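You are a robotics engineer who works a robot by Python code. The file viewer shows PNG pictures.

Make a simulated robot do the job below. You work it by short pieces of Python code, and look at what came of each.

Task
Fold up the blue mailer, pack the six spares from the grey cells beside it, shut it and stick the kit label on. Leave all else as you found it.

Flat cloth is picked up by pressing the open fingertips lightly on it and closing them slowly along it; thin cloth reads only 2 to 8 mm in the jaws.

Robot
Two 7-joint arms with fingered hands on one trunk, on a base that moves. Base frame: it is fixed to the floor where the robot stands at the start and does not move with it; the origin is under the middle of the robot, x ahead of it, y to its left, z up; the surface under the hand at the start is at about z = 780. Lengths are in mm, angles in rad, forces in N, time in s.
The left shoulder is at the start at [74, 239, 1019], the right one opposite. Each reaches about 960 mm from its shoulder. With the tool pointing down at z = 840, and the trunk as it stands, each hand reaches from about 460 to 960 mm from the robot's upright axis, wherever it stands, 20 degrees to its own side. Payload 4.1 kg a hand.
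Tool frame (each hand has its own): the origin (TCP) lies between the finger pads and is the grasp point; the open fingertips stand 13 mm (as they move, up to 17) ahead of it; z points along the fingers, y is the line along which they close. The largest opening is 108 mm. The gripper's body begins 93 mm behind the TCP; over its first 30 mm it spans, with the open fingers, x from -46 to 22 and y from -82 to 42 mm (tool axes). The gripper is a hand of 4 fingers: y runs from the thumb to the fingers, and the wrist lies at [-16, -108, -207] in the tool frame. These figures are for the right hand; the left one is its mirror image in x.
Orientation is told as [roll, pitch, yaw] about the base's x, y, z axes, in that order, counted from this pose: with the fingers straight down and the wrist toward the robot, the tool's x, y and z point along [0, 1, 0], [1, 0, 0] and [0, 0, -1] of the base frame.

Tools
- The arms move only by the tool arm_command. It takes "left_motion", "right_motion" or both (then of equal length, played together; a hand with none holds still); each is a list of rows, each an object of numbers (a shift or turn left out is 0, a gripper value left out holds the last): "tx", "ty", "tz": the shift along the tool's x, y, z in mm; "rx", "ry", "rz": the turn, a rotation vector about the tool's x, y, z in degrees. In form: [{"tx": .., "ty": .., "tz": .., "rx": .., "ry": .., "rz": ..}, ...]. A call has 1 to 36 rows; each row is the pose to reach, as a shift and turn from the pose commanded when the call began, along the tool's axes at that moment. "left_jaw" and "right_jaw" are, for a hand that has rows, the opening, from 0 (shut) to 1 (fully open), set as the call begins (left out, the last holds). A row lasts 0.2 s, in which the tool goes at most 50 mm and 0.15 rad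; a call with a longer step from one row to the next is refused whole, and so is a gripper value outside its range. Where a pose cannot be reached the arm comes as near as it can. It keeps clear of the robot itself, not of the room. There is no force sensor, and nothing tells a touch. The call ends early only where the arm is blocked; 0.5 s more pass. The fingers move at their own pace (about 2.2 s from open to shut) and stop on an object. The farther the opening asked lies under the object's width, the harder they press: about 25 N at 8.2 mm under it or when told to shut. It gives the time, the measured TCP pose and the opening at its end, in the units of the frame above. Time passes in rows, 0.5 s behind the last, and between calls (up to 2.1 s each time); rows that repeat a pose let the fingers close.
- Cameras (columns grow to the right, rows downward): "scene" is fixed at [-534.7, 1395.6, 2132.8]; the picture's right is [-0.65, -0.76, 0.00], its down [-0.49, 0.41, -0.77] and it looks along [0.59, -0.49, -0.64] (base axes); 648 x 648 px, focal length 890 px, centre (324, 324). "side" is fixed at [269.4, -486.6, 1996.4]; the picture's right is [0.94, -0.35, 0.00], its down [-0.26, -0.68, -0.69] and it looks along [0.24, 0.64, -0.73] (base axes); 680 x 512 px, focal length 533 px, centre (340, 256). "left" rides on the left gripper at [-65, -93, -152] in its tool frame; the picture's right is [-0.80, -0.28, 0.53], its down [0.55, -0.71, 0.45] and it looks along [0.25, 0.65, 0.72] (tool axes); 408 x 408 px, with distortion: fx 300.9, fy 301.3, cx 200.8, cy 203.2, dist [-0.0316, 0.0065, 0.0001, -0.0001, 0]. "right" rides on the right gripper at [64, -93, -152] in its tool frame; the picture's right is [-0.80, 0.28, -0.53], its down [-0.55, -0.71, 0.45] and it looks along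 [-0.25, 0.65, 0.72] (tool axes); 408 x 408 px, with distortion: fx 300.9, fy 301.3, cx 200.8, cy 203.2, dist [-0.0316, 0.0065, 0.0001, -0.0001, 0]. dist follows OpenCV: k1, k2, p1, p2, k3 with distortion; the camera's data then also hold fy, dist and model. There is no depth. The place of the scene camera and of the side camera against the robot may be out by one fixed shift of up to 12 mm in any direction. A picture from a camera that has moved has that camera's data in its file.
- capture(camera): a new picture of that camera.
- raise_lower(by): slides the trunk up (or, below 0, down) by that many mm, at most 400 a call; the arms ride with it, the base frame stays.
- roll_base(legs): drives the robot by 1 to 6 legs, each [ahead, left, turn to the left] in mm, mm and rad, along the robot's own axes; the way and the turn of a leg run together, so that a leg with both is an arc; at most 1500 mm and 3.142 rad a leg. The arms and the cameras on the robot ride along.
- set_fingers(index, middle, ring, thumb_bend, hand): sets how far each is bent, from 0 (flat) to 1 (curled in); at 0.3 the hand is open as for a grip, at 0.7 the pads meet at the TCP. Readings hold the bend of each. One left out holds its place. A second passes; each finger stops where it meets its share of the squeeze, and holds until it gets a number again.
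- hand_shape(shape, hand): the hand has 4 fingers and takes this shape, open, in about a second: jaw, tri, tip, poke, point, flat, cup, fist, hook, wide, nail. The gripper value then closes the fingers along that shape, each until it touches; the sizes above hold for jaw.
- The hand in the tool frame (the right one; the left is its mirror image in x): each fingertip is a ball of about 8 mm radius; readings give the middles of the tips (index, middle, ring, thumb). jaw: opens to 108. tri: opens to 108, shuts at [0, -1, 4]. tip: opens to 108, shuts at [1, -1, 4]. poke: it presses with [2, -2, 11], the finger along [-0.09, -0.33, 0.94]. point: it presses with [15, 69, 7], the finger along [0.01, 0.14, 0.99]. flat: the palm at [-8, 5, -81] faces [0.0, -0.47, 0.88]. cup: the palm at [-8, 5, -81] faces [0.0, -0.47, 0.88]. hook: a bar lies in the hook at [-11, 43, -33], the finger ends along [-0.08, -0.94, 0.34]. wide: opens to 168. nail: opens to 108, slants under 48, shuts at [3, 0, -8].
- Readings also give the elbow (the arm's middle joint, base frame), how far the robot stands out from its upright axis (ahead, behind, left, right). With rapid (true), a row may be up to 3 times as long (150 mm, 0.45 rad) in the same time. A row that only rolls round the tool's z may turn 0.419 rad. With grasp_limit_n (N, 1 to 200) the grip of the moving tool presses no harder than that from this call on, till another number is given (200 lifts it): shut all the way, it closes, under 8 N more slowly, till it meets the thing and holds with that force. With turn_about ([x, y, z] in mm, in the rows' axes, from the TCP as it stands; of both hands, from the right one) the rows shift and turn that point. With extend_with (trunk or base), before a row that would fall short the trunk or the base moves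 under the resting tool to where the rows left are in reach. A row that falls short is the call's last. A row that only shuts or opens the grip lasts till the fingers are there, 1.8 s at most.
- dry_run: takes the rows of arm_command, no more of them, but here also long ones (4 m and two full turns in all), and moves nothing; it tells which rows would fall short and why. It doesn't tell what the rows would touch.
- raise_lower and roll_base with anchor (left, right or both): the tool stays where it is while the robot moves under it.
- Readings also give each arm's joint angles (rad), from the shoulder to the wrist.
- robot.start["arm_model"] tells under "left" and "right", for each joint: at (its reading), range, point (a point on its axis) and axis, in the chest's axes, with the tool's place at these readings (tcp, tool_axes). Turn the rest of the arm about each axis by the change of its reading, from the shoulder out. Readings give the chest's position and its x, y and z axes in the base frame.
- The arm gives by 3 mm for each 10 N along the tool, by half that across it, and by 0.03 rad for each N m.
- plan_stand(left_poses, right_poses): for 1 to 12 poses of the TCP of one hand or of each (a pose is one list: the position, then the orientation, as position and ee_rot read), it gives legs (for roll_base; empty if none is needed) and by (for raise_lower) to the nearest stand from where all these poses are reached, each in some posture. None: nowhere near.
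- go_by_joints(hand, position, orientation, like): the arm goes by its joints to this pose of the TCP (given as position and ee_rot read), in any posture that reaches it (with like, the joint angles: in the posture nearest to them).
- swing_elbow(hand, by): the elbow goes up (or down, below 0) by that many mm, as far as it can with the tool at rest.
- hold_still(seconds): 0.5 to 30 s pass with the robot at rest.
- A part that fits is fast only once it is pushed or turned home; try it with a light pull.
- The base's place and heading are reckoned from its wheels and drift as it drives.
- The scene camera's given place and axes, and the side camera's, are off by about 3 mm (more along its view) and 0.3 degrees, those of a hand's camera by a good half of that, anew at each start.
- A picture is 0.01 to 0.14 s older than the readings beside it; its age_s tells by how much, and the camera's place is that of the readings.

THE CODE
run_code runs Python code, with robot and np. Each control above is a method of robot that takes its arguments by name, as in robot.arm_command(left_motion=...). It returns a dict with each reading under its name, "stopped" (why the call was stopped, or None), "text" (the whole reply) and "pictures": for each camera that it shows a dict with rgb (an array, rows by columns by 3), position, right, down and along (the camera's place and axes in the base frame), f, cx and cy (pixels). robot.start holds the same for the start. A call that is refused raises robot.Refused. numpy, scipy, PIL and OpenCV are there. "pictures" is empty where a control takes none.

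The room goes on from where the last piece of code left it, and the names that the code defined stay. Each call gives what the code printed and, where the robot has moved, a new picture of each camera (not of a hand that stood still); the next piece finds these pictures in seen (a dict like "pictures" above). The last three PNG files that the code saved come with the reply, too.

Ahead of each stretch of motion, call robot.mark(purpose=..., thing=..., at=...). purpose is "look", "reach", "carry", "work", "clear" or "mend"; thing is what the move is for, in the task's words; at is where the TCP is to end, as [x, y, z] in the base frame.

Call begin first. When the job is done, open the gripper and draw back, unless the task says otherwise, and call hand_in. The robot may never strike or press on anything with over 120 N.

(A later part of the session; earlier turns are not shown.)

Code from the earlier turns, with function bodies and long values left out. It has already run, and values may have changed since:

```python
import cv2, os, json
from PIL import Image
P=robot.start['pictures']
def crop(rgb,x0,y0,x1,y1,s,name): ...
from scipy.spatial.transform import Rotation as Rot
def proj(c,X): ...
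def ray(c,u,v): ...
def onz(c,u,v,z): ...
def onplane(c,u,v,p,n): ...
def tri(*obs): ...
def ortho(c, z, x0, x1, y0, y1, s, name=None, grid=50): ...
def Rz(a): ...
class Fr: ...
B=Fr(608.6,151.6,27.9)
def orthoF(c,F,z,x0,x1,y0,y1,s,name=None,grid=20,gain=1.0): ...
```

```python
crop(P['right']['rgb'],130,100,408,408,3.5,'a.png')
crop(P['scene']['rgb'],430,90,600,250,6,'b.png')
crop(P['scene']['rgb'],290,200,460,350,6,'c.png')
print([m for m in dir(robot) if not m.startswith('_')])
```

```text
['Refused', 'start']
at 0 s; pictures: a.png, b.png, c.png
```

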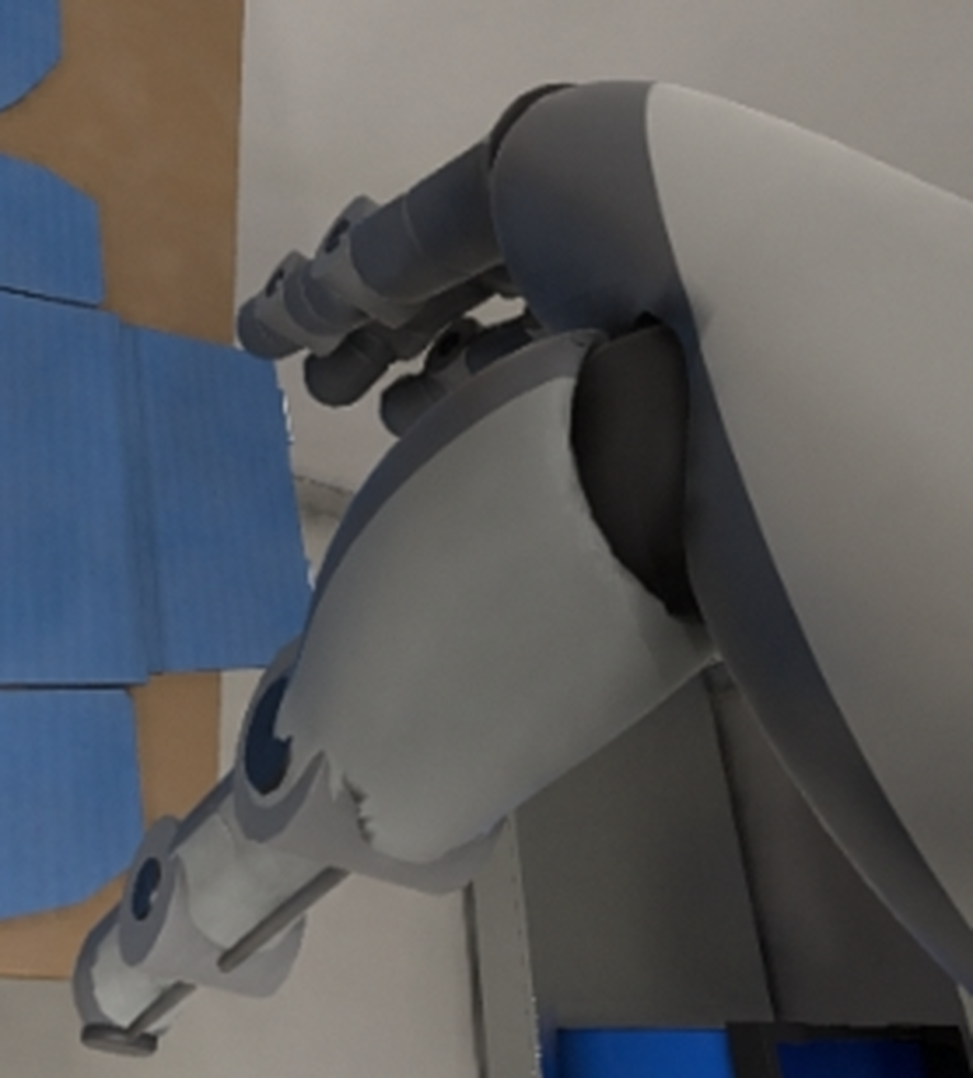

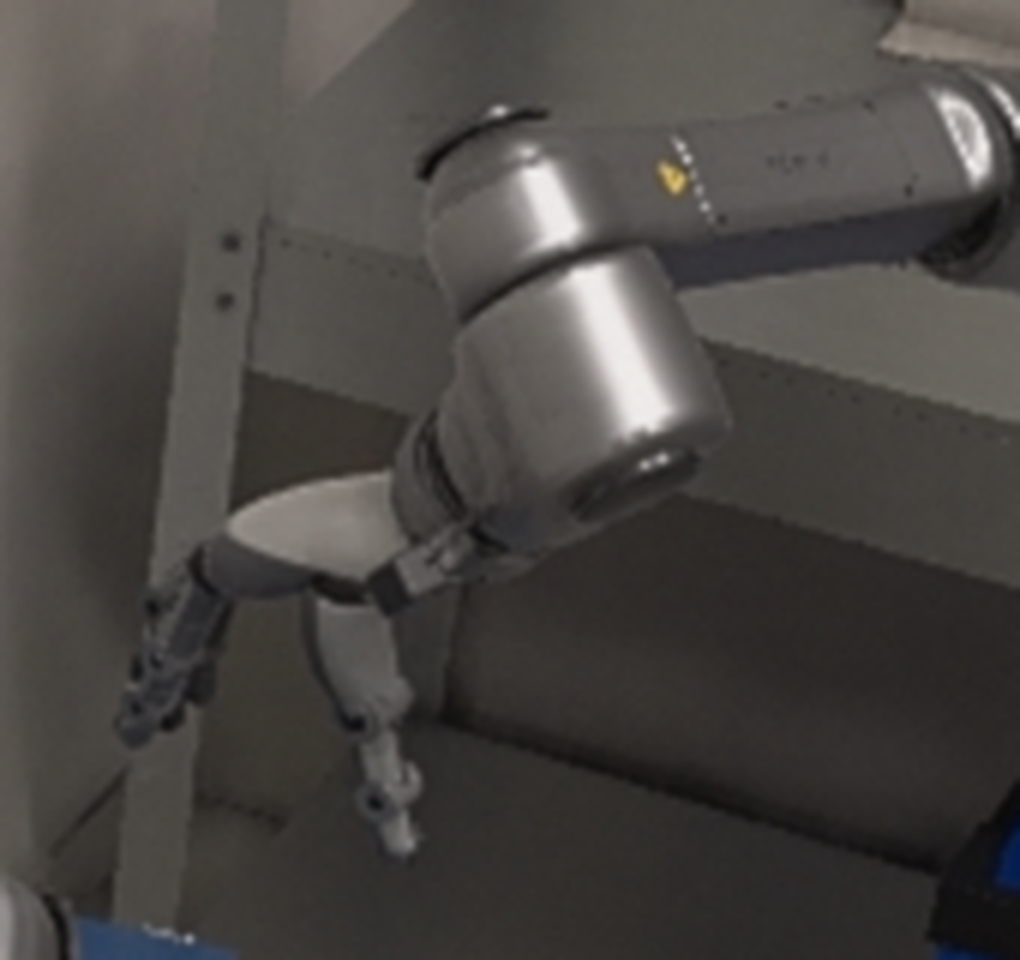

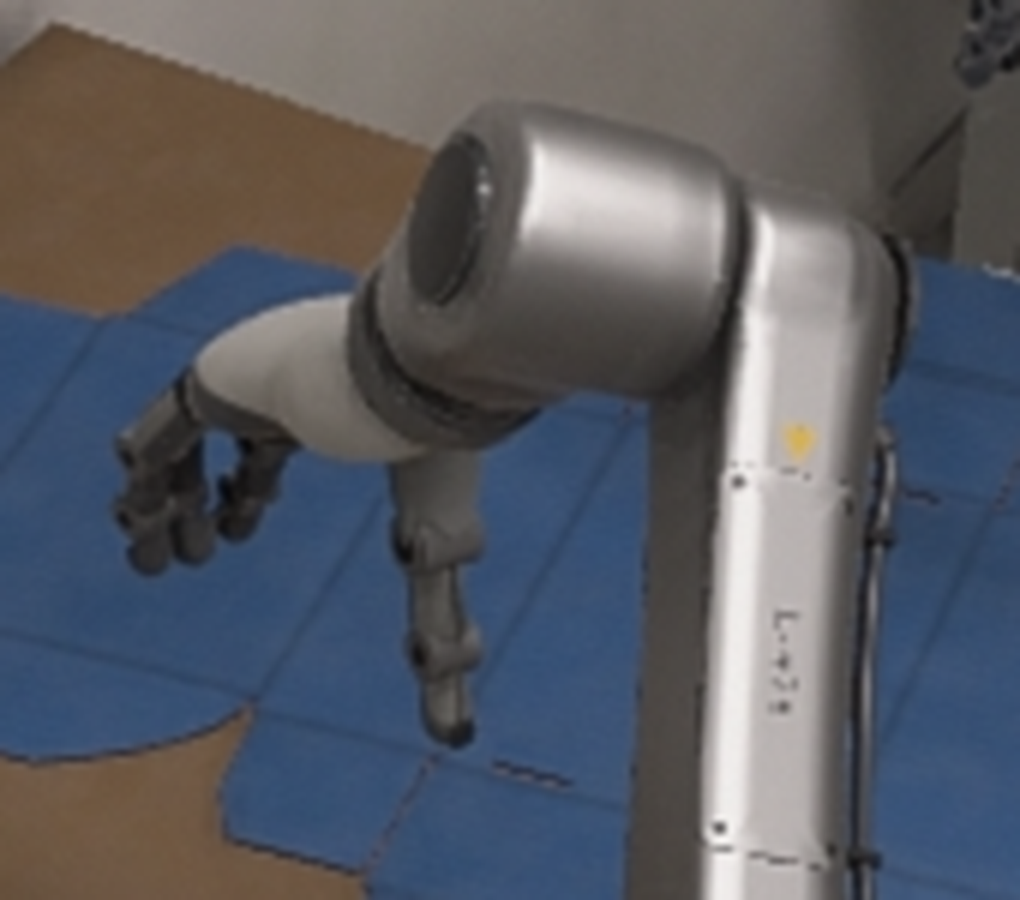

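```python
AM=robot.start['arm_model']
R0=np.array([[0,1,0],[1,0,0],[0,0,-1.]]).T
def rpy2R(r): return Rot.from_euler('xyz',r).as_matrix()@R0
def R2rpy(R): return Rot.from_matrix(R@R0.T).as_euler('xyz')
def rv(v): return Rot.from_rotvec(v).as_matrix()
def rodr(a,t):
    K=np.array([[0,-a[2],a[1]],[a[2],0,-a[0]],[-a[1],a[0],0]]); return np.eye(3)+np.sin(t)*K+(1-np.cos(t))*K@K
MOD={h:dict(at=np.array(AM[h]['at']),rng=np.array(AM[h]['range']),pt=np.array(AM[h]['point']),ax=np.array([np.array(a)/np.linalg.norm(a) for a in AM[h]['axis']]),tcp=np.array(AM[h]['tcp']),R=Rot.from_matrix(np.array(AM[h]['tool_axes']).T).as_matrix()) for h in AM}
def fk(h,q):
    m=MOD[h];R=np.eye(3);t=np.zeros(3);pts=[];axs=[]
    for i in range(7):
        pts.append(R@m['pt'][i]+t);axs.append(R@m['ax'][i])
        Ri=rodr(m['ax'][i],q[i]-m['at'][i]); ti=m['pt'][i]-Ri@m['pt'][i]
        t=R@ti+t;R=R@Ri
    return R@m['tcp']+t,R@m['R'],np.array(pts),np.array(axs)
def ik(h,p,R,q0,it=60,mid=0.05):
    m=MOD[h];q=np.array(q0,float);lo,hi=m['rng'].T;c=(lo+hi)/2;w=(hi-lo)/2
    for k in range(it):
        pp,RR,pts,axs=fk(h,q)
        e=np.r_[(p-pp)/300,Rot.from_matrix(R@RR.T).as_rotvec()]
        J=np.vstack([np.cross(axs,pp-pts).T/300,axs.T])
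        Ji=J.T@np.linalg.inv(J@J.T+1e-3*np.eye(6))
        g=-((q-c)/w)**5*mid*4*(k<it-8)
        dq=Ji@e+(np.eye(7)-Ji@J)@g
        dq*=min(1,0.3/max(1e-9,np.abs(dq).max()))
        q=np.clip(q+dq,lo+0.02,hi-0.02)
    pp,RR,pts,axs=fk(h,q)
    return q,np.linalg.norm(p-pp),np.linalg.norm(Rot.from_matrix(R@RR.T).as_rotvec()),np.min(np.minimum(q-lo,hi-q))
S=robot.start
for h in ('left','right'):
    p,R,pts,axs=fk(h,S[h+'_joint angles']); C=np.array(S['chest axes']).T
    print(h,C@p+S['chest position'],S[h+'_position'])
    print(np.round((pts-p)@R,0), np.round(axs@R,2))
crop(P['scene']['rgb'],420,0,648,648,2,'a.png')
crop(P['side']['rgb'],0,200,400,512,3,'b.png')
for uv in [(496,540),(505,520),(555,483),(640,487),(497,600)]:
    print(uv,onz(P['scene'],*uv,300).round(),onz(P['scene'],*uv,0).round())
```

```text
left [ 462.31886239  484.82360365 1054.88070137] [466.0, 486.6, 1050.3]
[[-320. -393.   34.]
 [-247. -389.   33.]
 [-132. -383.   34.]
 [ 134. -345.   12.]
 [  97. -270.  -58.]
 [  16. -108. -207.]
 [  16.  -75. -163.]] [[-0.96 -0.    0.29]
 [-0.05  0.98 -0.17]
 [-1.   -0.05 -0.  ]
 [-0.04  0.67  0.74]
 [ 0.59 -0.58  0.56]
 [-0.8  -0.48  0.36]
 [-0.   -0.6  -0.8 ]]
right [557.90698601   5.85428542 992.12423208] [562.1, 8.2, 988.6]
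[[-172. -488.  -28.]
 [-238. -467.  -53.]
 [-279. -366.  -88.]
 [-347. -120. -177.]
 [-248.  -80. -206.]
 [ -16. -108. -207.]
 [ -16.  -75. -163.]] [[-0.96  0.   -0.3 ]
 [-0.29  0.2   0.94]
 [-0.36  0.88 -0.3 ]
 [-0.13 -0.37 -0.92]
 [ 0.98  0.1  -0.17]
 [ 0.19 -0.78  0.59]
 [-0.    0.6   0.8 ]]
(496, 540) [223. 196. 300.] [347.  -1.   0.]
(505, 520) [249. 132. 300.] [378. -75.   0.]
(555, 483) [244. -61. 300.] [ 372. -300.    0.]
(640, 487) [  91. -222.  300.] [ 194. -486.    0.]
(497, 600) [108. 323. 300.] [213. 147.   0.]
at 0 s; pictures: a.png, b.png
```

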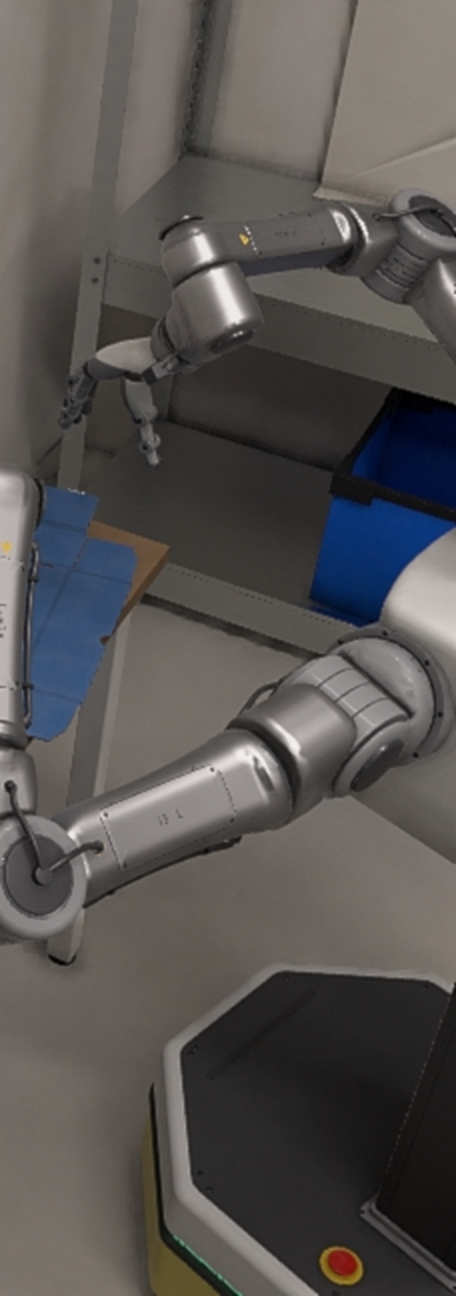

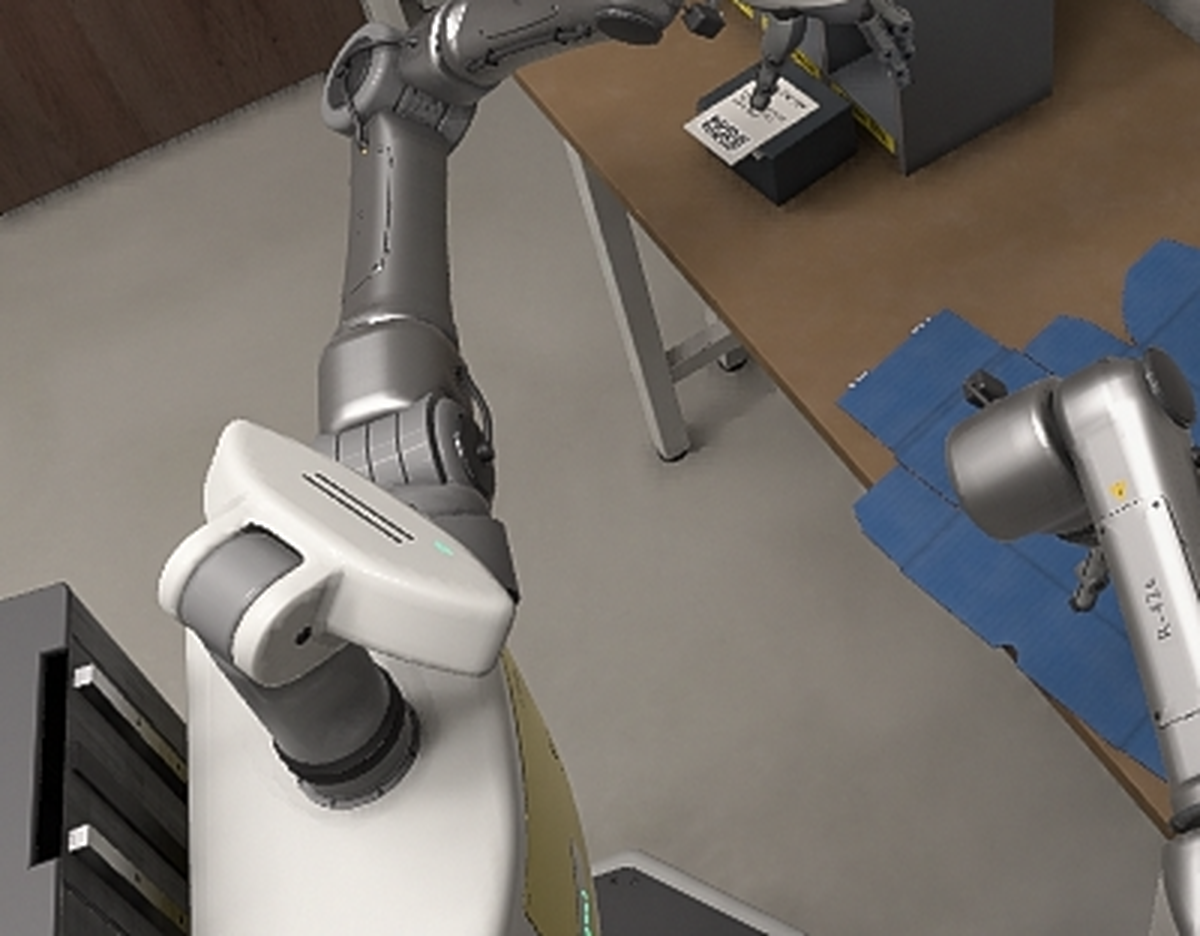

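```python
sc=P['scene'];sd=P['side']
for uv in [(495,297),(585,330)]:
    print('shelf rail',onz(sc,*uv,0).round(),onz(sc,*uv,60).round())
print('table leg FR foot',onz(sc,451,480,0).round(),'leg FL',onz(sd,225,352,0).round())
print('cabinet corner',[onz(sd,22,395,z).round() for z in (700,900,1000)])
for uv in [(503,272),(248,613),(300,204)]: print('table corner',onz(sc,*uv,780).round(), B.l(onz(sc,*uv,780)).round())
print('table corner side',onz(sd,565,342,780).round(),B.l(onz(sd,565,342,780)).round())
def ori(yaw=0,pitch=0,roll=0,F=None):
    # degrees; yaw about the vertical from the frame's x; pitch>0 swings the fingers toward the wrist's far side (fingers point forward), roll about the hand's own heading
    R=Rz(np.radians(yaw))@rv([0,-np.radians(pitch),0])@rv([np.radians(roll),0,0])@R0
    return R if F is None else F.R@R
rng=np.random.default_rng(0)
def bestik(h,p,R,stand,n=6):
    x,y,a,zc=stand; C=Rz(np.radians(a)); o=np.array([x,y,zc])
    pc=C.T@(p-o);Rc=C.T@R;best=None
    lo,hi=MOD[h]['rng'].T
    for k in range(n):
        q0=MOD[h]['at'] if k==0 else lo+(hi-lo)*rng.random(7)
        q,ep,er,mg=ik(h,pc,Rc,q0,50)
        if ep<2 and er<0.01 and (best is None or mg>best[1]): best=(q,mg)
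    return best
poses={'right':[([10,-30,12],90,0),([0,-30,12],30,0),([0,-120,60],90,0),([0,-370,0],90,0),([-60,-200,40],20,0),([100,-200,60],90,0),([250,-200,30],90,0)],
'left':[([-260,95,0],0,0),([0,60,12],-90,0),([0,120,60],-90,0),([0,330,10],-90,0),([350,150,12],-90,0),([340,0,12],0,0),([100,200,60],-90,0)]}
for st in [(0,0,0,1019),(0,0,0,1220),(0,0,15,1220),(60,-138,28,1019),(60,-138,28,1220),(30,-60,20,1220)]:
    print(st)
    for h in poses:
        out=[]
        for p,yw,pt in poses[h]:
            b=bestik(h,B.w(p),ori(yw,pt,0,B),st,4); out.append(None if b is None else round(b[1],2))
        print('  ',h,out)
```

```text
shelf rail [1109. -860.    0.] [1063. -796.   60.]
shelf rail [ 762. -965.    0.] [ 726. -898.   60.]
table leg FR foot [586. -64.   0.] leg FL [257. 916.   0.]
cabinet corner [array([-278.,  483.,  700.]), array([-194.,  333.,  900.]), array([-151.,  258., 1000.])]
table corner [ 564. -129.  780.] [-171. -227.    0.]
table corner [197. 947. 780.] [  9. 896.  -0.]
table corner [1147.   64.  780.] [ 435. -330.    0.]
table corner side [1136.   72.  780.] [ 429. -318.    0.]
(0, 0, 0, 1019)
   right [np.float64(0.66), np.float64(0.03), np.float64(0.37), None, None, None, None]
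   left [None, np.float64(0.4), np.float64(0.38), np.float64(0.41), None, np.float64(0.61), np.float64(0.69)]
(0, 0, 0, 1220)
   right [np.float64(0.32), None, np.float64(0.44), None, None, None, None]
   left [np.float64(0.29), np.float64(0.62), np.float64(0.49), np.float64(0.59), None, None, np.float64(0.82)]
(0, 0, 15, 1220)
   right [None, np.float64(0.77), np.float64(0.56), None, np.float64(0.55), None, None]
   left [np.float64(0.31), np.float64(0.84), np.float64(0.68), np.float64(0.73), None, None, np.float64(0.92)]
(60, -138, 28, 1019)
   right [np.float64(0.87), np.float64(0.79), np.float64(0.02), np.float64(0.51), np.float64(0.48), np.float64(0.6), None]
   left [None, np.float64(0.74), np.float64(0.72), np.float64(0.58), None, None, np.float64(0.56)]
(60, -138, 28, 1220)
   right [np.float64(1.01), np.float64(0.73), np.float64(0.77), np.float64(0.69), np.float64(0.47), None, None]
   left [np.float64(0.22), np.float64(0.93), np.float64(0.86), np.float64(0.73), None, None, np.float64(0.69)]
(30, -60, 20, 1220)
   right [np.float64(0.95), np.float64(0.69), np.float64(1.05), np.float64(0.51), np.float64(0.62), np.float64(0.42), None]
   left [np.float64(0.29), np.float64(0.84), np.float64(0.71), np.float64(0.8), None, None, np.float64(0.94)]
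at 0 s; pictures: none, as the robot has not moved
```

```python
def cropg(rgb,x0,y0,x1,y1,s,name,step=20,gain=1.0,pts=None):
    a=np.clip(np.asarray(rgb).astype(float)*gain,0,255).astype(np.uint8)
    im=np.array(Image.fromarray(a).crop((x0,y0,x1,y1)).resize((int((x1-x0)*s),int((y1-y0)*s)),Image.LANCZOS))
    if step:
        for x in range(int(np.ceil(x0/step)*step),x1,step):
            cv2.putText(im,str(x),(int((x-x0)*s)-10,10),0,0.35,(0,255,0),1)
            for y in range(int(np.ceil(y0/step)*step),y1,step): cv2.circle(im,(int((x-x0)*s),int((y-y0)*s)),1,(0,255,0),-1)
        for y in range(int(np.ceil(y0/step)*step),y1,step): cv2.putText(im,str(y),(0,int((y-y0)*s)+4),0,0.35,(0,255,0),1)
    if pts is not None:
        for p in pts:
            if np.all(np.isfinite(p)): cv2.circle(im,(int((p[0]-x0)*s),int((p[1]-y0)*s)),3,(255,0,0),1)
    if name: Image.fromarray(im).save(name)
    return im
cropg(sd['rgb'],200,110,380,290,6,'a.png',gain=1.6)
cropg(sc['rgb'],10,270,330,560,3.6,'b.png',gain=1.6)
cropg(P['left']['rgb'],0,280,260,408,4,'c.png',gain=1.6);
```

```text
at 0 s; pictures: a.png, b.png, c.png
```

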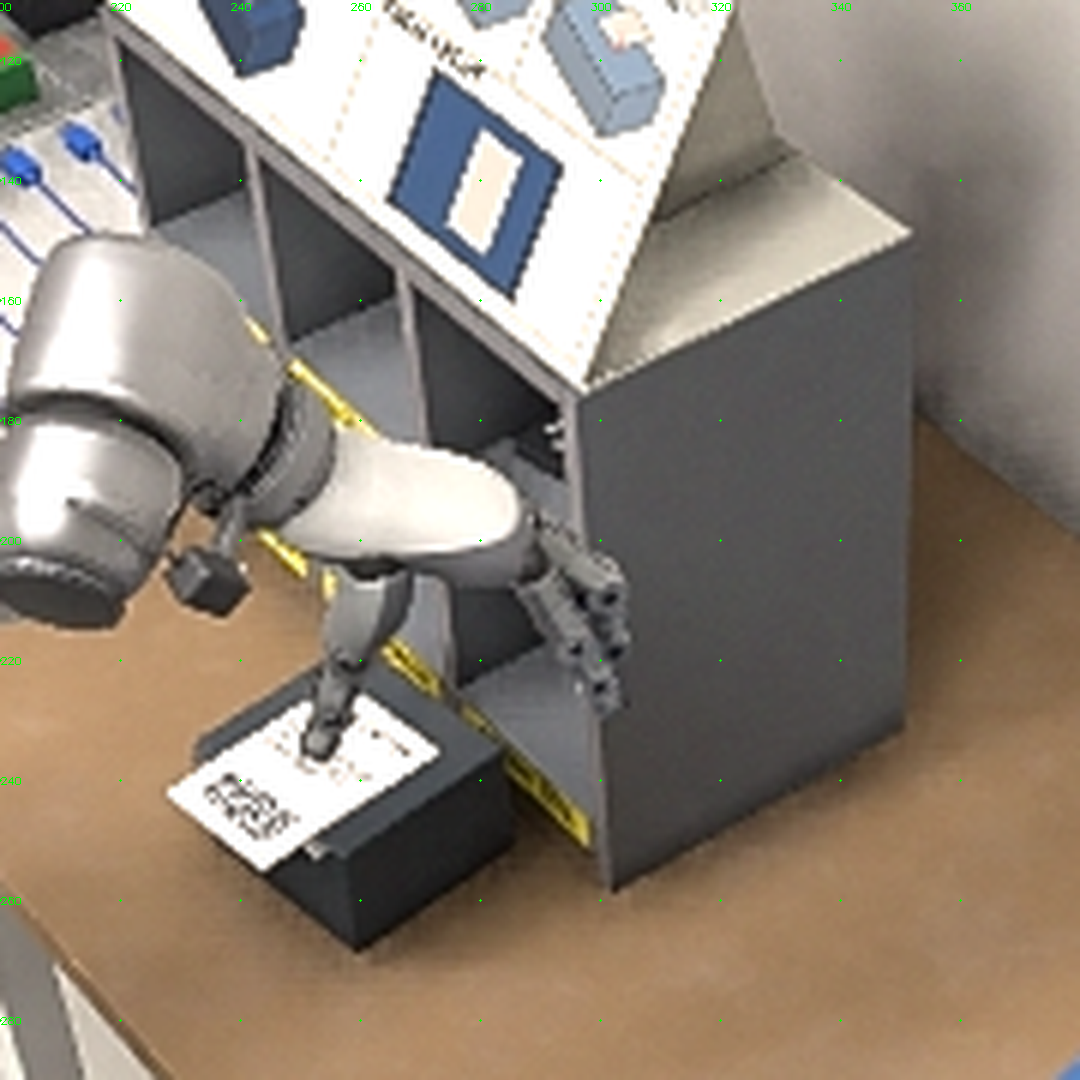

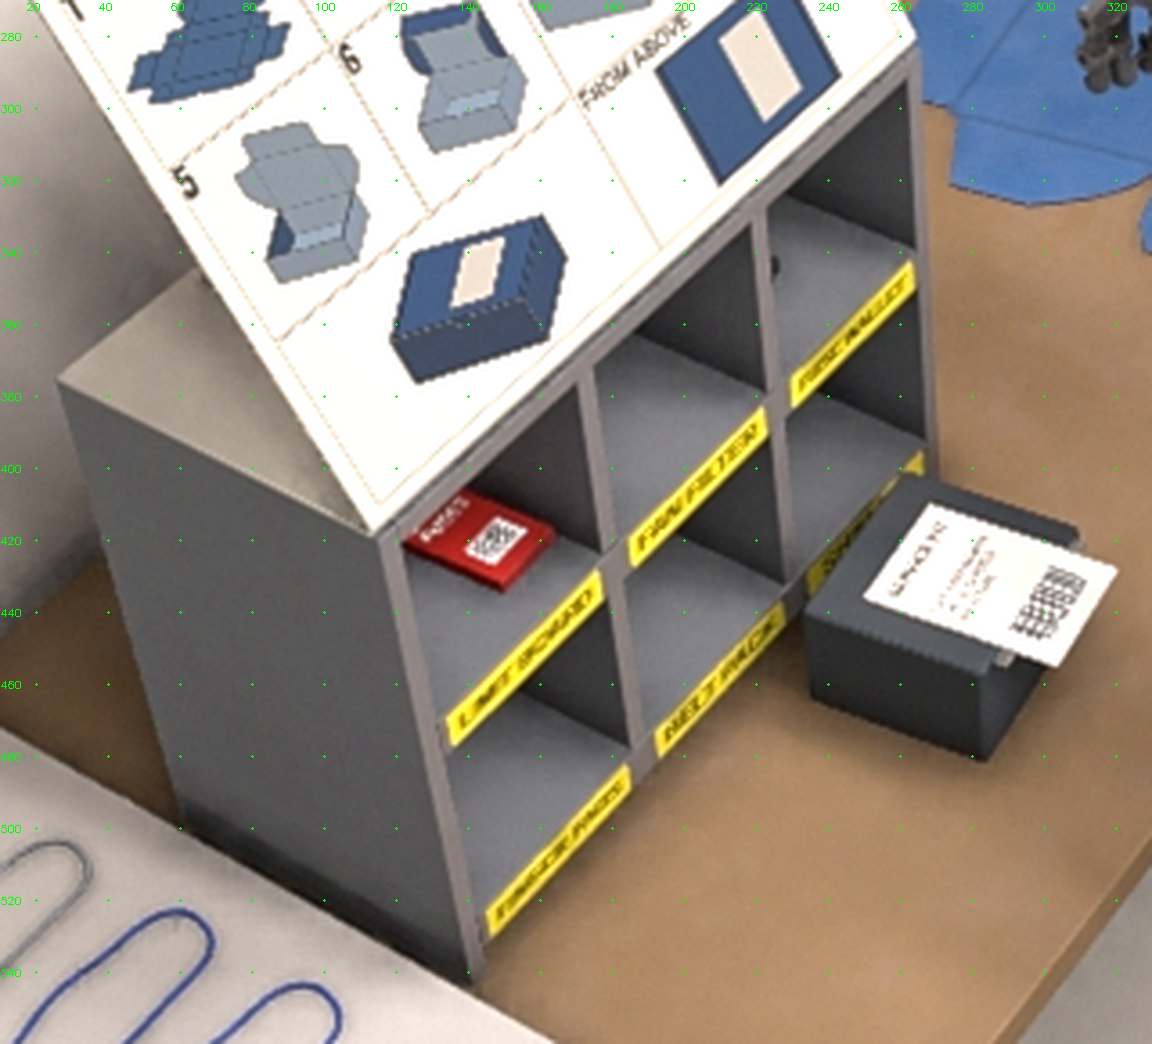

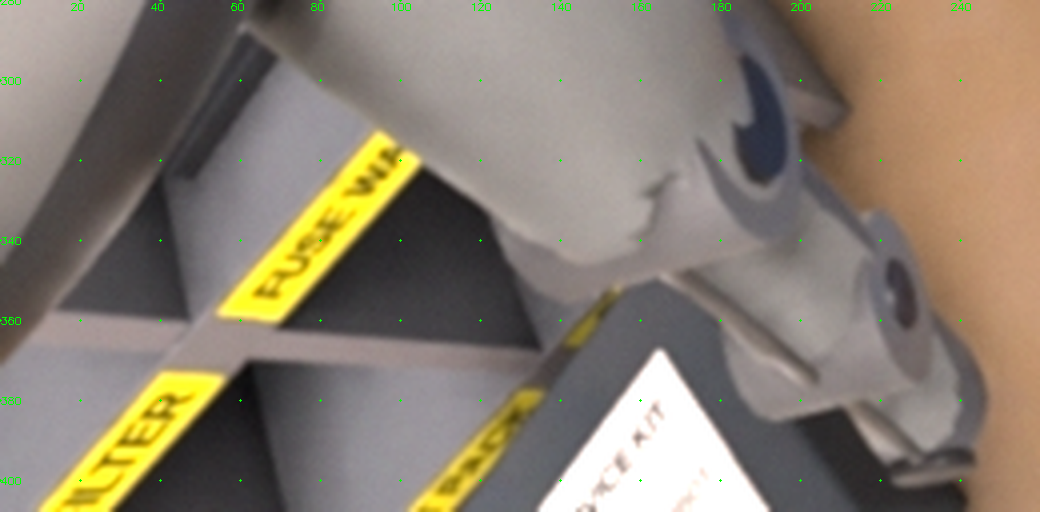

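```python
T=Fr(558,-125,18.6)
def show(n,X): print(n,np.round(X[0]),'T',np.round(T.l(X[0])),X[1])
show('top right',tri((sc,264.5,283),(sd,296.7,175.5)))
show('top left',tri((sc,114,419),(sd,217.5,114)))
print('bot right',T.l(onz(sd,302.3,258.3,780)).round(),'back right',T.l(onz(sd,350.5,232,780)).round(),'bot left',T.l(onz(sc,141.5,543,780)).round(),'back left',T.l(onz(sc,62,500,780)).round())
for n,a,b in [('lab BL',(250,435),(260,225.5)),('lab BR',(268.3,409.5),(273.3,235.3)),('lab FR',(320,428.5),(243.5,255)),('lab FL',(303.5,455),(227.7,242))]:
    show(n,tri((sc,*a),(sd,*b)))
print('stand',[T.l(onz(sc,*u,780)).round() for u in [(235.5,463),(283,481)]],[T.l(onz(sd,*u,780)).round() for u in [(259.5,268.5),(285.5,251)]])
show('stand top FR',tri((sc,309,416.5),(sd,258,253)))
pf=T.w([222,0,0]);nf=T.R[:,0]
for n,u in [('shelf L',(133.5,470)),('shelf L r',(177,427.5)),('mid l',(184.5,420.5)),('mid r',(222.5,382.5)),('r l',(229,375.5)),('r r',(263.5,342)),('low L',(145,523)),('low Lr',(184.5,482)),('cell top',(121,419))]:
    print(n,T.l(onplane(sc,*u,pf,nf)).round())
```

```text
top right [ 563.  616. 1111.] T [241. 701. 331.] [array([0.1, 0.2]), array([ 0. , -0.1])]
top left [ 433. 1011. 1104.] T [ 244. 1116.  324.] [array([2.7, 2.7]), array([ 1.1, -1.6])]
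bot right [243. 708.   0.] back right [436. 703.   0.] bot left [ 249. 1114.    0.] back left [ 444. 1117.    0.]
lab BL [466. 737. 854.] T [188. 847.  74.] [array([0.7, 0.6]), array([ 0.3, -0.4])]
lab BR [491. 672. 862.] T [191. 777.  82.] [array([0.7, 0.6]), array([ 0.4, -0.5])]
lab FR [387. 625. 860.] T [ 77. 766.  80.] [array([0.8, 0.6]), array([ 0.4, -0.4])]
lab FL [355. 694. 861.] T [ 69. 841.  81.] [array([0.5, 0.4]), array([ 0.3, -0.3])]
stand [array([214., 868.,   0.]), array([108., 858.,   0.])] [array([115., 757.,   0.]), array([221., 767.,   0.])]
stand top FR [429. 620. 858.] T [115. 747.  78.] [array([0.4, 0.3]), array([ 0.2, -0.2])]
shelf L [ 222. 1121.  225.]
shelf L r [ 222. 1007.  223.]
mid l [222. 986. 222.]
mid r [222. 874. 222.]
r l [222. 854. 224.]
r r [222. 741. 221.]
low L [ 222. 1120.   84.]
low Lr [ 222. 1009.   81.]
cell top [ 222. 1125.  349.]
at 0 s; pictures: none, as the robot has not moved
```

```python
def ik(h,p,R,q0,it=40,mid=0.08):
    m=MOD[h];q=np.array(q0,float);lo,hi=m['rng'].T;c=(lo+hi)/2;w=(hi-lo)/2
    for k in range(it):
        pp,RR,pts,axs=fk(h,q)
        e=np.r_[(p-pp)/300,Rot.from_matrix(R@RR.T).as_rotvec()]
        J=np.vstack([np.cross(axs,pp-pts).T/300,axs.T])
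        U,s,Vt=np.linalg.svd(J); n=Vt[-1]
        lam=1e-4+0.02*min(1,e@e)
        dq=J.T@np.linalg.solve(J@J.T+lam*np.eye(6),e)
        if k<it-5:
            g=-((q-c)/w)**7/w; dq=dq+n*np.clip((n@g)*mid*10,-0.1,0.1)
        dq*=min(1,0.4/max(1e-9,np.abs(dq).max()))
        q=np.clip(q+dq,lo+0.01,hi-0.01)
    pp,RR,pts,axs=fk(h,q)
    return q,np.linalg.norm(p-pp),np.linalg.norm(Rot.from_matrix(R@RR.T).as_rotvec()),np.min(np.minimum(q-lo,hi-q))
def chain(h,poses,stand,q0=None,verbose=False):
    x,y,a,zc=stand; C=Rz(np.radians(a)); o=np.array([x,y,zc]); q=MOD[h]['at'].copy() if q0 is None else np.array(q0); out=[]
    for p,R in poses:
        pc=C.T@(p-o);Rc=C.T@R
        p0,Ra,_,_=fk(h,q); d=Rot.from_matrix(Rc@Ra.T).as_rotvec(); n=int(max(np.linalg.norm(d)/0.4,np.linalg.norm(pc-p0)/120))+1
        for i in range(1,n): q=ik(h,p0+(pc-p0)*i/n,rv(d*i/n)@Ra,q,9)[0]
        q,ep,er,mg=ik(h,pc,Rc,q,20)
        out.append(round(float(mg),2) if ep<2 and er<0.01 else -round(float(ep)))
        if verbose: print(np.round(q,2),round(ep,1),round(er,3),'elbow',np.round(C@fk(h,q)[2][3]+o))
    return out
B2=Fr(640,35,0)
TIPF=np.array([15,113,-21.])
def tp(F,p,yaw,pitch=0,roll=0,tip=np.zeros(3)):
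    R=ori(yaw,pitch,roll,F); return F.w(p)-R@tip,R
RP=[tp(B2,[-140,-70,-12],40,0,0,TIPF),tp(B2,[-55,-70,55],40,0,0,TIPF),tp(B2,[158,-100,-12],92,28,0,TIPF),tp(B2,[60,-100,70],95,15,0,TIPF),tp(B2,[92,-172,35],100,0,0,TIPF),tp(B2,[-92,-172,35],70,0,0,TIPF),tp(B2,[0,-265,-12],90,10,0,TIPF),tp(B2,[0,-125,125],90,0,0,TIPF),tp(B2,[0,-116,35],90,0)]
LP=[tp(B,[0,45,14],-90),tp(B2,[0,45,14],-90),tp(B2,[0,45,14],-90,0,25)]
print(LP[2][1][:,2])
for st in [(0,0,0,1019),(100,0,0,1019),(100,0,0,1170),(150,0,0,1170),(120,-60,10,1019),(120,-60,10,1170),(120,-100,15,1120),(150,-60,10,1120)]:
    print(st,chain('right',RP,st),chain('left',LP,st))
```

```text
[ 4.22618262e-01  2.58779051e-17 -9.06307787e-01]
(0, 0, 0, 1019) [0.13, 0.39, -105, -74, -75, -34, -77, -54, -47] [0.42, 0.75, 0.48]
(100, 0, 0, 1019) [-86, 0.07, -78, -61, -71, -28, -69, -43, -36] [0.09, 0.42, 0.15]
(100, 0, 0, 1170) [0.04, 0.16, -65, 0.18, 0.03, 0.11, 0.1, -8, 0.11] [0.25, 0.55, 0.33]
(150, 0, 0, 1170) [-34, 0.02, 0.26, 0.18, 0.01, 0.17, 0.09, -14, 0.15] [0.12, 0.39, 0.2]
(120, -60, 10, 1019) [-147, -47, 0.28, 0.09, -50, -159, -62, -95, 0.02] [0.19, 0.49, 0.2]
(120, -60, 10, 1170) [-38, -4, 0.32, 0.19, 0.01, 0.26, 0.11, -26, 0.15] [0.33, 0.62, 0.37]
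(120, -100, 15, 1120) [-63, -40, 0.32, 0.17, -12, 0.13, 0.08, -51, 0.12] [0.36, 0.64, 0.36]
(150, -60, 10, 1120) [-87, -79, 0.3, 0.16, -15, 0.12, 0.06, -48, 0.14] [0.18, 0.45, 0.21]
at 0 s; pictures: none, as the robot has not moved
```

```python
print(MOD['right']['rng'].T)
chain('right',RP,(120,-60,10,1170),verbose=True)
print()
def allik(h,p,R,stand,n=16):
    x,y,a,zc=stand; C=Rz(np.radians(a)); o=np.array([x,y,zc]); lo,hi=MOD[h]['rng'].T; res=[]
    for k in range(n):
        q,ep,er,mg=ik(h,C.T@(p-o),C.T@R,lo+(hi-lo)*rng.random(7),60)
        if ep<2 and er<0.01 and not any(np.abs(q-r[0]).max()<0.4 for r in res): res.append((q,mg,C@fk(h,q)[2][3]+o))
    return sorted(res,key=lambda r:-r[1])
for i in (0,2,4,7):
    print(i)
    for q,mg,e in allik('right',*RP[i],(120,-60,10,1170)): print('  ',q.round(2),round(mg,2),e.round())
chain('left',LP,(120,-60,10,1170),verbose=True)
```

```text
[[-1.15192 -0.40143 -2.56563  0.03491 -2.86234 -2.00713 -3.00197]
 [ 2.96706  2.56563  2.56563  2.51327  2.86234  2.00713  3.00197]]
[ 1.2   0.71 -1.96  2.5  -2.85  1.5  -1.31] 38.3 0.191 elbow [ 604. -381. 1086.]
[ 1.08  1.05 -1.46  2.5  -2.63  1.22 -1.8 ] 3.5 0.008 elbow [ 556. -498. 1120.]
[ 1.22  0.59 -2.22  0.57 -2.55 -1.21 -2.2 ] 0.0 0.0 elbow [ 608. -342. 1071.]
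[ 1.67  0.9  -2.37  1.47 -2.65 -0.72 -2.24] 0.0 0.0 elbow [ 604. -402. 1261.]
[ 1.75  0.8  -2.56  1.32 -2.81 -0.79 -2.12] 1.3 0.002 elbow [ 611. -365. 1278.]
[ 1.47  1.44 -2.16  2.26 -2.37  0.19 -2.62] 0.0 0.0 elbow [ 485. -572. 1255.]
[ 1.48  1.16 -2.42  1.53 -2.75 -0.71 -2.42] 0.0 0.0 elbow [ 554. -505. 1227.]
[ 2.09  0.97 -2.56  1.93 -2.76 -0.39 -1.99] 25.5 0.05 elbow [ 552. -399. 1394.]
[ 1.9   0.71 -2.42  1.83 -2.45 -0.21 -2.16] 0.0 0.0 elbow [ 605. -310. 1329.]

0
2
   [ 0.67  0.58 -0.44  0.96  1.91 -1.26 -1.53] 0.74 [ 519. -405.  940.]
   [ 0.83  0.68 -1.37  0.65 -0.24  1.13  1.02] 0.62 [ 545. -412.  979.]
   [ 0.72  0.57 -0.8   0.53 -0.81  1.27  1.15] 0.5 [ 529. -388.  944.]
   [ 0.67  0.38  0.04  0.48 -1.65  1.49  1.2 ] 0.44 [ 520. -347.  919.]
   [ 1.22  0.59 -2.22  0.57 -2.55 -1.21 -2.2 ] 0.32 [ 608. -342. 1071.]
   [ 1.16  0.11  1.9   0.61 -0.39 -1.78 -2.15] 0.23 [ 588. -225. 1015.]
4
   [ 1.12  1.12 -1.62  1.28 -0.67  0.92  1.45] 0.95 [ 546. -515. 1139.]
   [ 0.93  1.12 -1.1   1.61  1.97 -1.02 -1.12] 0.89 [ 528. -529. 1106.]
   [ 1.54 -0.03  2.17  1.21 -1.19 -1.75 -2.52] 0.26 [ 597. -125. 1136.]
   [ 1.59 -0.04  2.34  1.62  1.83  1.73  0.22] 0.23 [ 594. -116. 1145.]
   [ 1.75  0.8  -2.56  1.32 -2.81 -0.79 -2.12] 0.01 [ 611. -365. 1278.]
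7
   [ 0.51  1.02 -0.44  1.8  -1.52  1.32  2.31] 0.69 [ 458. -553. 1010.]
   [ 1.13  1.37 -1.46  1.85 -1.02  0.71  2.1 ] 0.66 [ 493. -573. 1193.]
   [ 0.46  1.01 -0.39  2.21  1.52 -1.34 -0.44] 0.31 [ 447. -557. 1002.]
   [ 1.16  1.41 -1.39  2.23  1.76 -0.67 -0.49] 0.29 [ 487. -577. 1210.]
   [ 1.91 -0.17  2.39  1.81 -1.32 -1.72 -2.66] 0.17 [ 549.  -42. 1243.]
[ 0.5   0.96 -0.77  2.18  1.17 -1.06 -0.2 ] 0.0 0.0 elbow [275. 498. 984.]
[ 0.84  0.71 -0.97  1.9   1.46 -1.15 -0.62] 0.0 0.0 elbow [404. 423. 999.]
[ 0.66  0.78 -1.02  2.14  0.91 -0.92 -0.57] 0.0 0.0 elbow [345. 448. 966.]
at 0 s; pictures: none, as the robot has not moved
```

```python
def brik(h,p,R,stand,seeds):
    x,y,a,zc=stand; C=Rz(np.radians(a)); o=np.array([x,y,zc]); best=-1
    for q0 in seeds:
        q,ep,er,mg=ik(h,C.T@(p-o),C.T@R,q0,35)
        if ep<2 and er<0.01 and q[5]*(1 if h=='right' else -1)>0: best=max(best,mg)
    return round(float(best),2)
SR=[[1.12,1.12,-1.62,1.28,-0.67,0.92,1.45],[0.5,1.0,-0.44,1.8,-1.5,1.3,1.5],[0.8,0.9,-0.8,2,-1.5,1.3,0]]
SL=[[0.84,0.71,-0.97,1.9,1.46,-1.15,-0.62]]
RP[0]=tp(B2,[-140,-70,-12],55,0,0,TIPF);RP[1]=tp(B2,[-55,-70,55],55,0,0,TIPF)
for st in [(60,0,0,1250),(100,0,0,1170),(100,0,0,1250),(140,0,0,1250),(140,0,0,1330),(80,-60,10,1170),(80,-60,10,1250),(120,-60,10,1250),(60,0,10,1200),(100,0,10,1250)]:
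    print(st,[brik('right',*P_,st,SR) for P_ in RP],[brik('left',*P_,st,SL) for P_ in LP])
```

```text
(60, 0, 0, 1250) [0.46, 0.44, -1.0, 0.71, 0.27, 0.77, 0.74, 1.01, 0.95] [0.5, 0.83, 0.6]
(100, 0, 0, 1170) [0.23, 0.27, -1.0, 1.03, 0.84, 0.53, 1.02, 0.88, 0.86] [0.25, 0.55, 0.33]
(100, 0, 0, 1250) [0.43, 0.45, -1.0, 0.96, 0.68, 0.67, 0.96, 0.96, 0.87] [0.4, 0.69, 0.49]
(140, 0, 0, 1250) [0.35, 0.37, -1.0, 1.12, 0.93, 0.57, 1.09, 0.87, 0.81] [0.3, 0.55, 0.39]
(140, 0, 0, 1330) [0.45, 0.46, -1.0, 0.92, 0.68, 0.76, 0.84, 1.0, 0.95] [0.49, 0.74, 0.59]
(80, -60, 10, 1170) [0.18, 0.26, -1.0, 1.14, 0.96, 0.44, 1.13, 0.83, 0.79] [0.45, 0.77, 0.49]
(80, -60, 10, 1250) [0.31, 0.38, -1.0, 1.1, 0.86, 0.58, 1.15, 0.92, 0.81] [0.59, 0.91, 0.64]
(120, -60, 10, 1250) [0.29, 0.31, -1.0, 1.15, 1.06, 0.48, 1.18, 0.79, 0.71] [0.47, 0.75, 0.53]
(60, 0, 10, 1200) [0.31, 0.36, -1.0, 1.03, 0.8, 0.6, 1.02, 0.95, 0.91] [0.53, 0.91, 0.63]
(100, 0, 10, 1250) [0.36, 0.38, -1.0, 1.12, 0.93, 0.6, 1.09, 0.88, 0.86] [0.51, 0.85, 0.61]
at 0 s; pictures: none, as the robot has not moved
```

```python
RP[2]=tp(B2,[158,-100,-12],92,12,0,TIPF)
for st in [(110,-40,10,1200),(110,-50,10,1190),(120,-50,10,1200)]:
    print(st,[brik('right',*P_,st,SR+[[0.83,0.68,-1.37,0.65,-0.24,1.13,1.02]]) for P_ in RP],[brik('left',*P_,st,SL) for P_ in LP])
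CMD={};LAST={}
def meas(h,r=None):
    r=r or LAST['r']; return np.array(r[h+'_position'],float),rpy2R(r[h+'_ee_rot'])
def upd(r,sync=()):
    LAST['r']=r
    for h in sync: CMD[h]=meas(h,r)
    return r
def rep(F=None):
    r=LAST['r']; print('t',r['clock'],'stopped',r['stopped'],'base',r['robot x, y, heading'],'chest z',r['chest position'][2])
    for h in ('left','right'):
        p,R=meas(h); e=p-CMD[h][0]; er=np.degrees(Rot.from_matrix(R@CMD[h][1].T).as_rotvec())
        tips=np.array(r[h+'_fingertips'])@R.T+p
        if F: print(h,'tcp',F.l(p).round(1),'err',(e@F.R).round(1),(er@F.R).round(1),'gap',r[h+'_finger_gap'],'bend',r[h+'_bend'],'\n   tips',F.l(tips).round(1).tolist(),'\n   q',r[h+'_joint angles'])
        else: print(h,'tcp',p.round(1),'err',e.round(1),er.round(1),'gap',r[h+'_finger_gap'],'bend',r[h+'_bend'],'\n   tips',tips.round(1).tolist(),'\n   q',r[h+'_joint angles'])
upd(robot.start,('left','right'))
robot.mark(purpose='reach',thing='blue mailer',at=[588,191,794])
r=robot.raise_lower(by=175)
r=upd(robot.roll_base(legs=[[115,-45,0.175]]),('left','right'))
print(r['text'])
```

```text
(110, -40, 10, 1200) [0.19, 0.24, 0.71, 1.15, 1.02, 0.43, 1.13, 0.77, 0.76] [0.39, 0.7, 0.46]
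(110, -50, 10, 1190) [0.17, 0.22, 0.75, 1.13, 1.03, 0.4, 1.09, 0.76, 0.74] [0.38, 0.68, 0.44]
(120, -50, 10, 1200) [0.17, 0.21, 0.79, 1.11, 1.06, 0.39, 1.08, 0.74, 0.71] [0.37, 0.66, 0.43]
clock: 4.6
left_position: [497.5, 524.4, 1225.0]
left_ee_rot: [-0.002, 0.004, 0.171]
left_finger_gap: 107.7
left_shape: jaw
left_bend: [0.3, 0.3, 0.3, 0.3]
left_fingertips: [[-8.8, 61.2, 4.3], [9.9, 62.4, 3.7], [27.9, 62.2, -0.3], [6.9, -60.9, 1.9]]
left_joint angles: [0.178, 1.567, 0.569, 2.168, 1.597, -1.667, 0.639]
left_elbow: [126.8, 595.2, 1216.4]
right_position: [671.8, 67.5, 1162.7]
right_ee_rot: [-0.001, 0.003, 0.171]
right_finger_gap: 108.1
right_shape: jaw
right_bend: [0.3, 0.3, 0.3, 0.3]
right_fingertips: [[8.0, 61.4, 4.0], [-10.1, 61.3, 3.5], [-28.0, 62.2, 0.2], [-6.3, -60.5, 2.3]]
right_joint angles: [1.775, 0.749, -1.121, 1.782, -1.855, 1.649, -1.759]
right_elbow: [607.8, -296.1, 1342.2]
trunk travel left (down, up): [-701.0, 239.0]
robot x, y, heading: [115.7, -34.8, 0.173]
stands out: [645.0, 289.0, 695.0, 401.0]
chest position: [121.5, -33.8, 1193.4]
chest axes: [[0.9855, 0.1699, -0.0044], [-0.1699, 0.9855, -0.0017], [0.0041, 0.0024, 1.0]]
at 5 s; pictures: scene, right, left, side
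```

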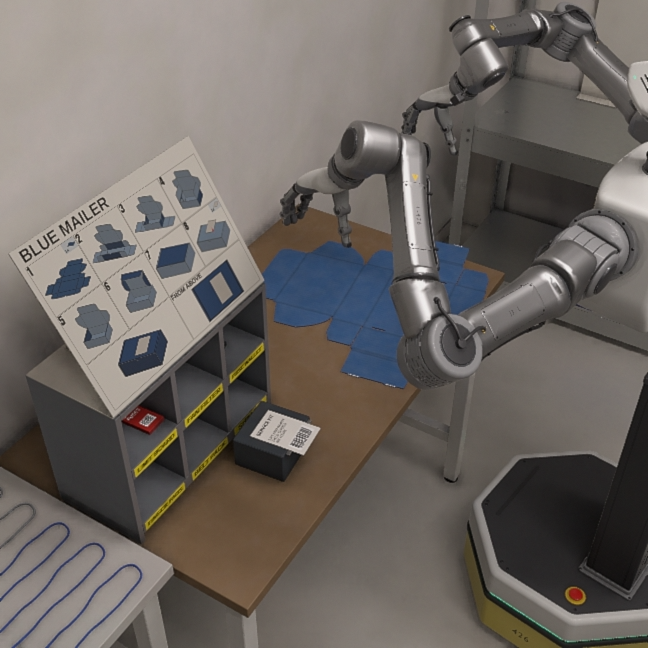

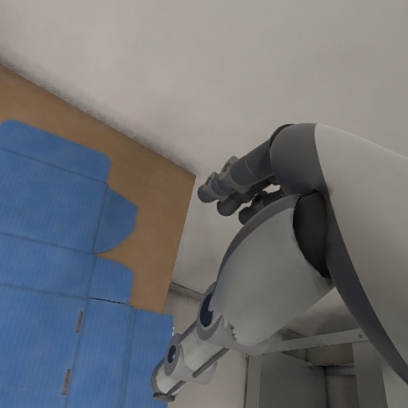

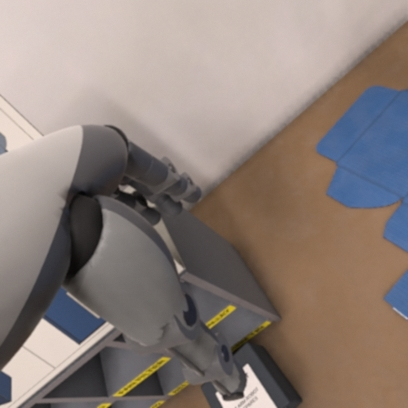

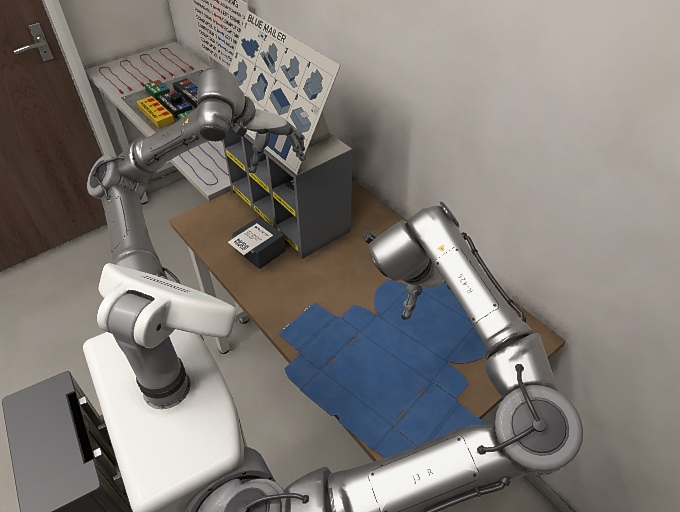

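```python
P1=seen
# blank model: panels in the flat frame, hinge tree
def rect(x0,x1,y0,y1): return [(x0,y0),(x1,y0),(x1,y1),(x0,y1)]
PAN={'floor':(None,None,None,rect(-79,79,-119.5,119.5)),
 'front':('floor',(-79,0),(0,1),rect(-157,-79,-116.5,116.5)),
 'back':('floor',(79,0),(0,-1),rect(79,157.5,-116.5,116.5)),
 'lid':('back',(157.5,0),(0,-1),rect(157.5,312,-109,109)),
 'tuck':('lid',(312,0),(0,-1),[(312,-105),(368,-105),(380,-100),(385,-88),(385,88),(380,100),(368,105),(312,105)])}
for s,n in ((1,'L'),(-1,'R')):
    m=lambda L:[(x,s*y) for x,y in L]
    PAN['ef'+n]=('front',(0,s*116.5),(s,0),m([(-82.5,116.5),(-82.5,191.5),(-141,191.5),(-151,167),(-154,116.5)]))
    PAN['eb'+n]=('back',(0,s*116.5),(s,0),m([(82.5,116.5),(82.5,191.5),(141,191.5),(151,167),(154,116.5)]))
    PAN['out'+n]=('floor',(0,s*119.5),(s,0),m(rect(-80,80,119.5,198)))
    PAN['sp'+n]=('out'+n,(0,s*198),(s,0),m(rect(-76,76,198,206)))
    PAN['in'+n]=('sp'+n,(0,s*206),(s,0),m([(-76,206),(-73.5,281),(73.5,281),(76,206)]))
    PAN['fl'+n]=('lid',(0,s*109),(s,0),m([(158,109),(162,122),(172,140),(192,158),(223,178.5),(282,178.5),(304,109)]))
def boxpolys(F,ang={},zt=3.):
    Tf={};out={}
    for k,(par,hp,ha,poly) in PAN.items():
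        if par is None: R,t=np.eye(3),np.zeros(3)
        else:
            Rp,tp_=Tf[par];Ri=rodr(np.array([ha[0],ha[1],0.]),np.radians(ang.get(k,0)));o=np.array([hp[0],hp[1],zt/2])
            R=Rp@Ri;t=Rp@(o-Ri@o)+tp_
        Tf[k]=(R,t); out[k]=F.w(np.array([[x,y,zt] for x,y in poly])@R.T+t)
    return out
OFF={'scene':np.zeros(3),'side':np.zeros(3)}
def cam(name,pics=None):
    c=dict((pics or seen)[name])
    if name in OFF: c['position']=c['position']+OFF[name]
    return c
def over(c,polys,box=None,s=3,name=None,gain=1.3,pts=None,col=(255,255,0)):
    H,W=c['rgb'].shape[:2]
    if box is None: box=(0,0,W,H)
    im=cropg(c['rgb'],*box,s,None,step=0,gain=gain)
    for k,pl in (polys or {}).items():
        pl=np.vstack([pl,pl[:1]])
        for a,b in zip(pl[:-1],pl[1:]):
            uv=(proj(c,np.linspace(a,b,8))-box[:2])*s
            for u0,u1 in zip(uv[:-1],uv[1:]):
                if np.all(np.isfinite([u0,u1])) and np.abs([u0,u1]).max()<5000: cv2.line(im,tuple((u0*16).astype(int)),tuple((u1*16).astype(int)),col,1,cv2.LINE_AA,4)
    if pts is not None:
        for u in (proj(c,np.asarray(pts))-box[:2])*s:
            if np.all(np.isfinite(u)) and np.abs(u).max()<5000: cv2.circle(im,tuple(u.astype(int)),3,(255,0,0),-1)
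    if name: Image.fromarray(im).save(name)
    return im
orthoF(P1['right'],B,3,-180,420,-300,200,2,'a.png',gain=1.4)
orthoF(P1['left'],B,3,-180,420,-200,300,2,'b.png',gain=1.4)
orthoF(P1['side'],B,3,-180,420,-300,300,2,'c.png',gain=1.4);
```

```text
at 5 s; pictures: a.png, b.png, c.png
```

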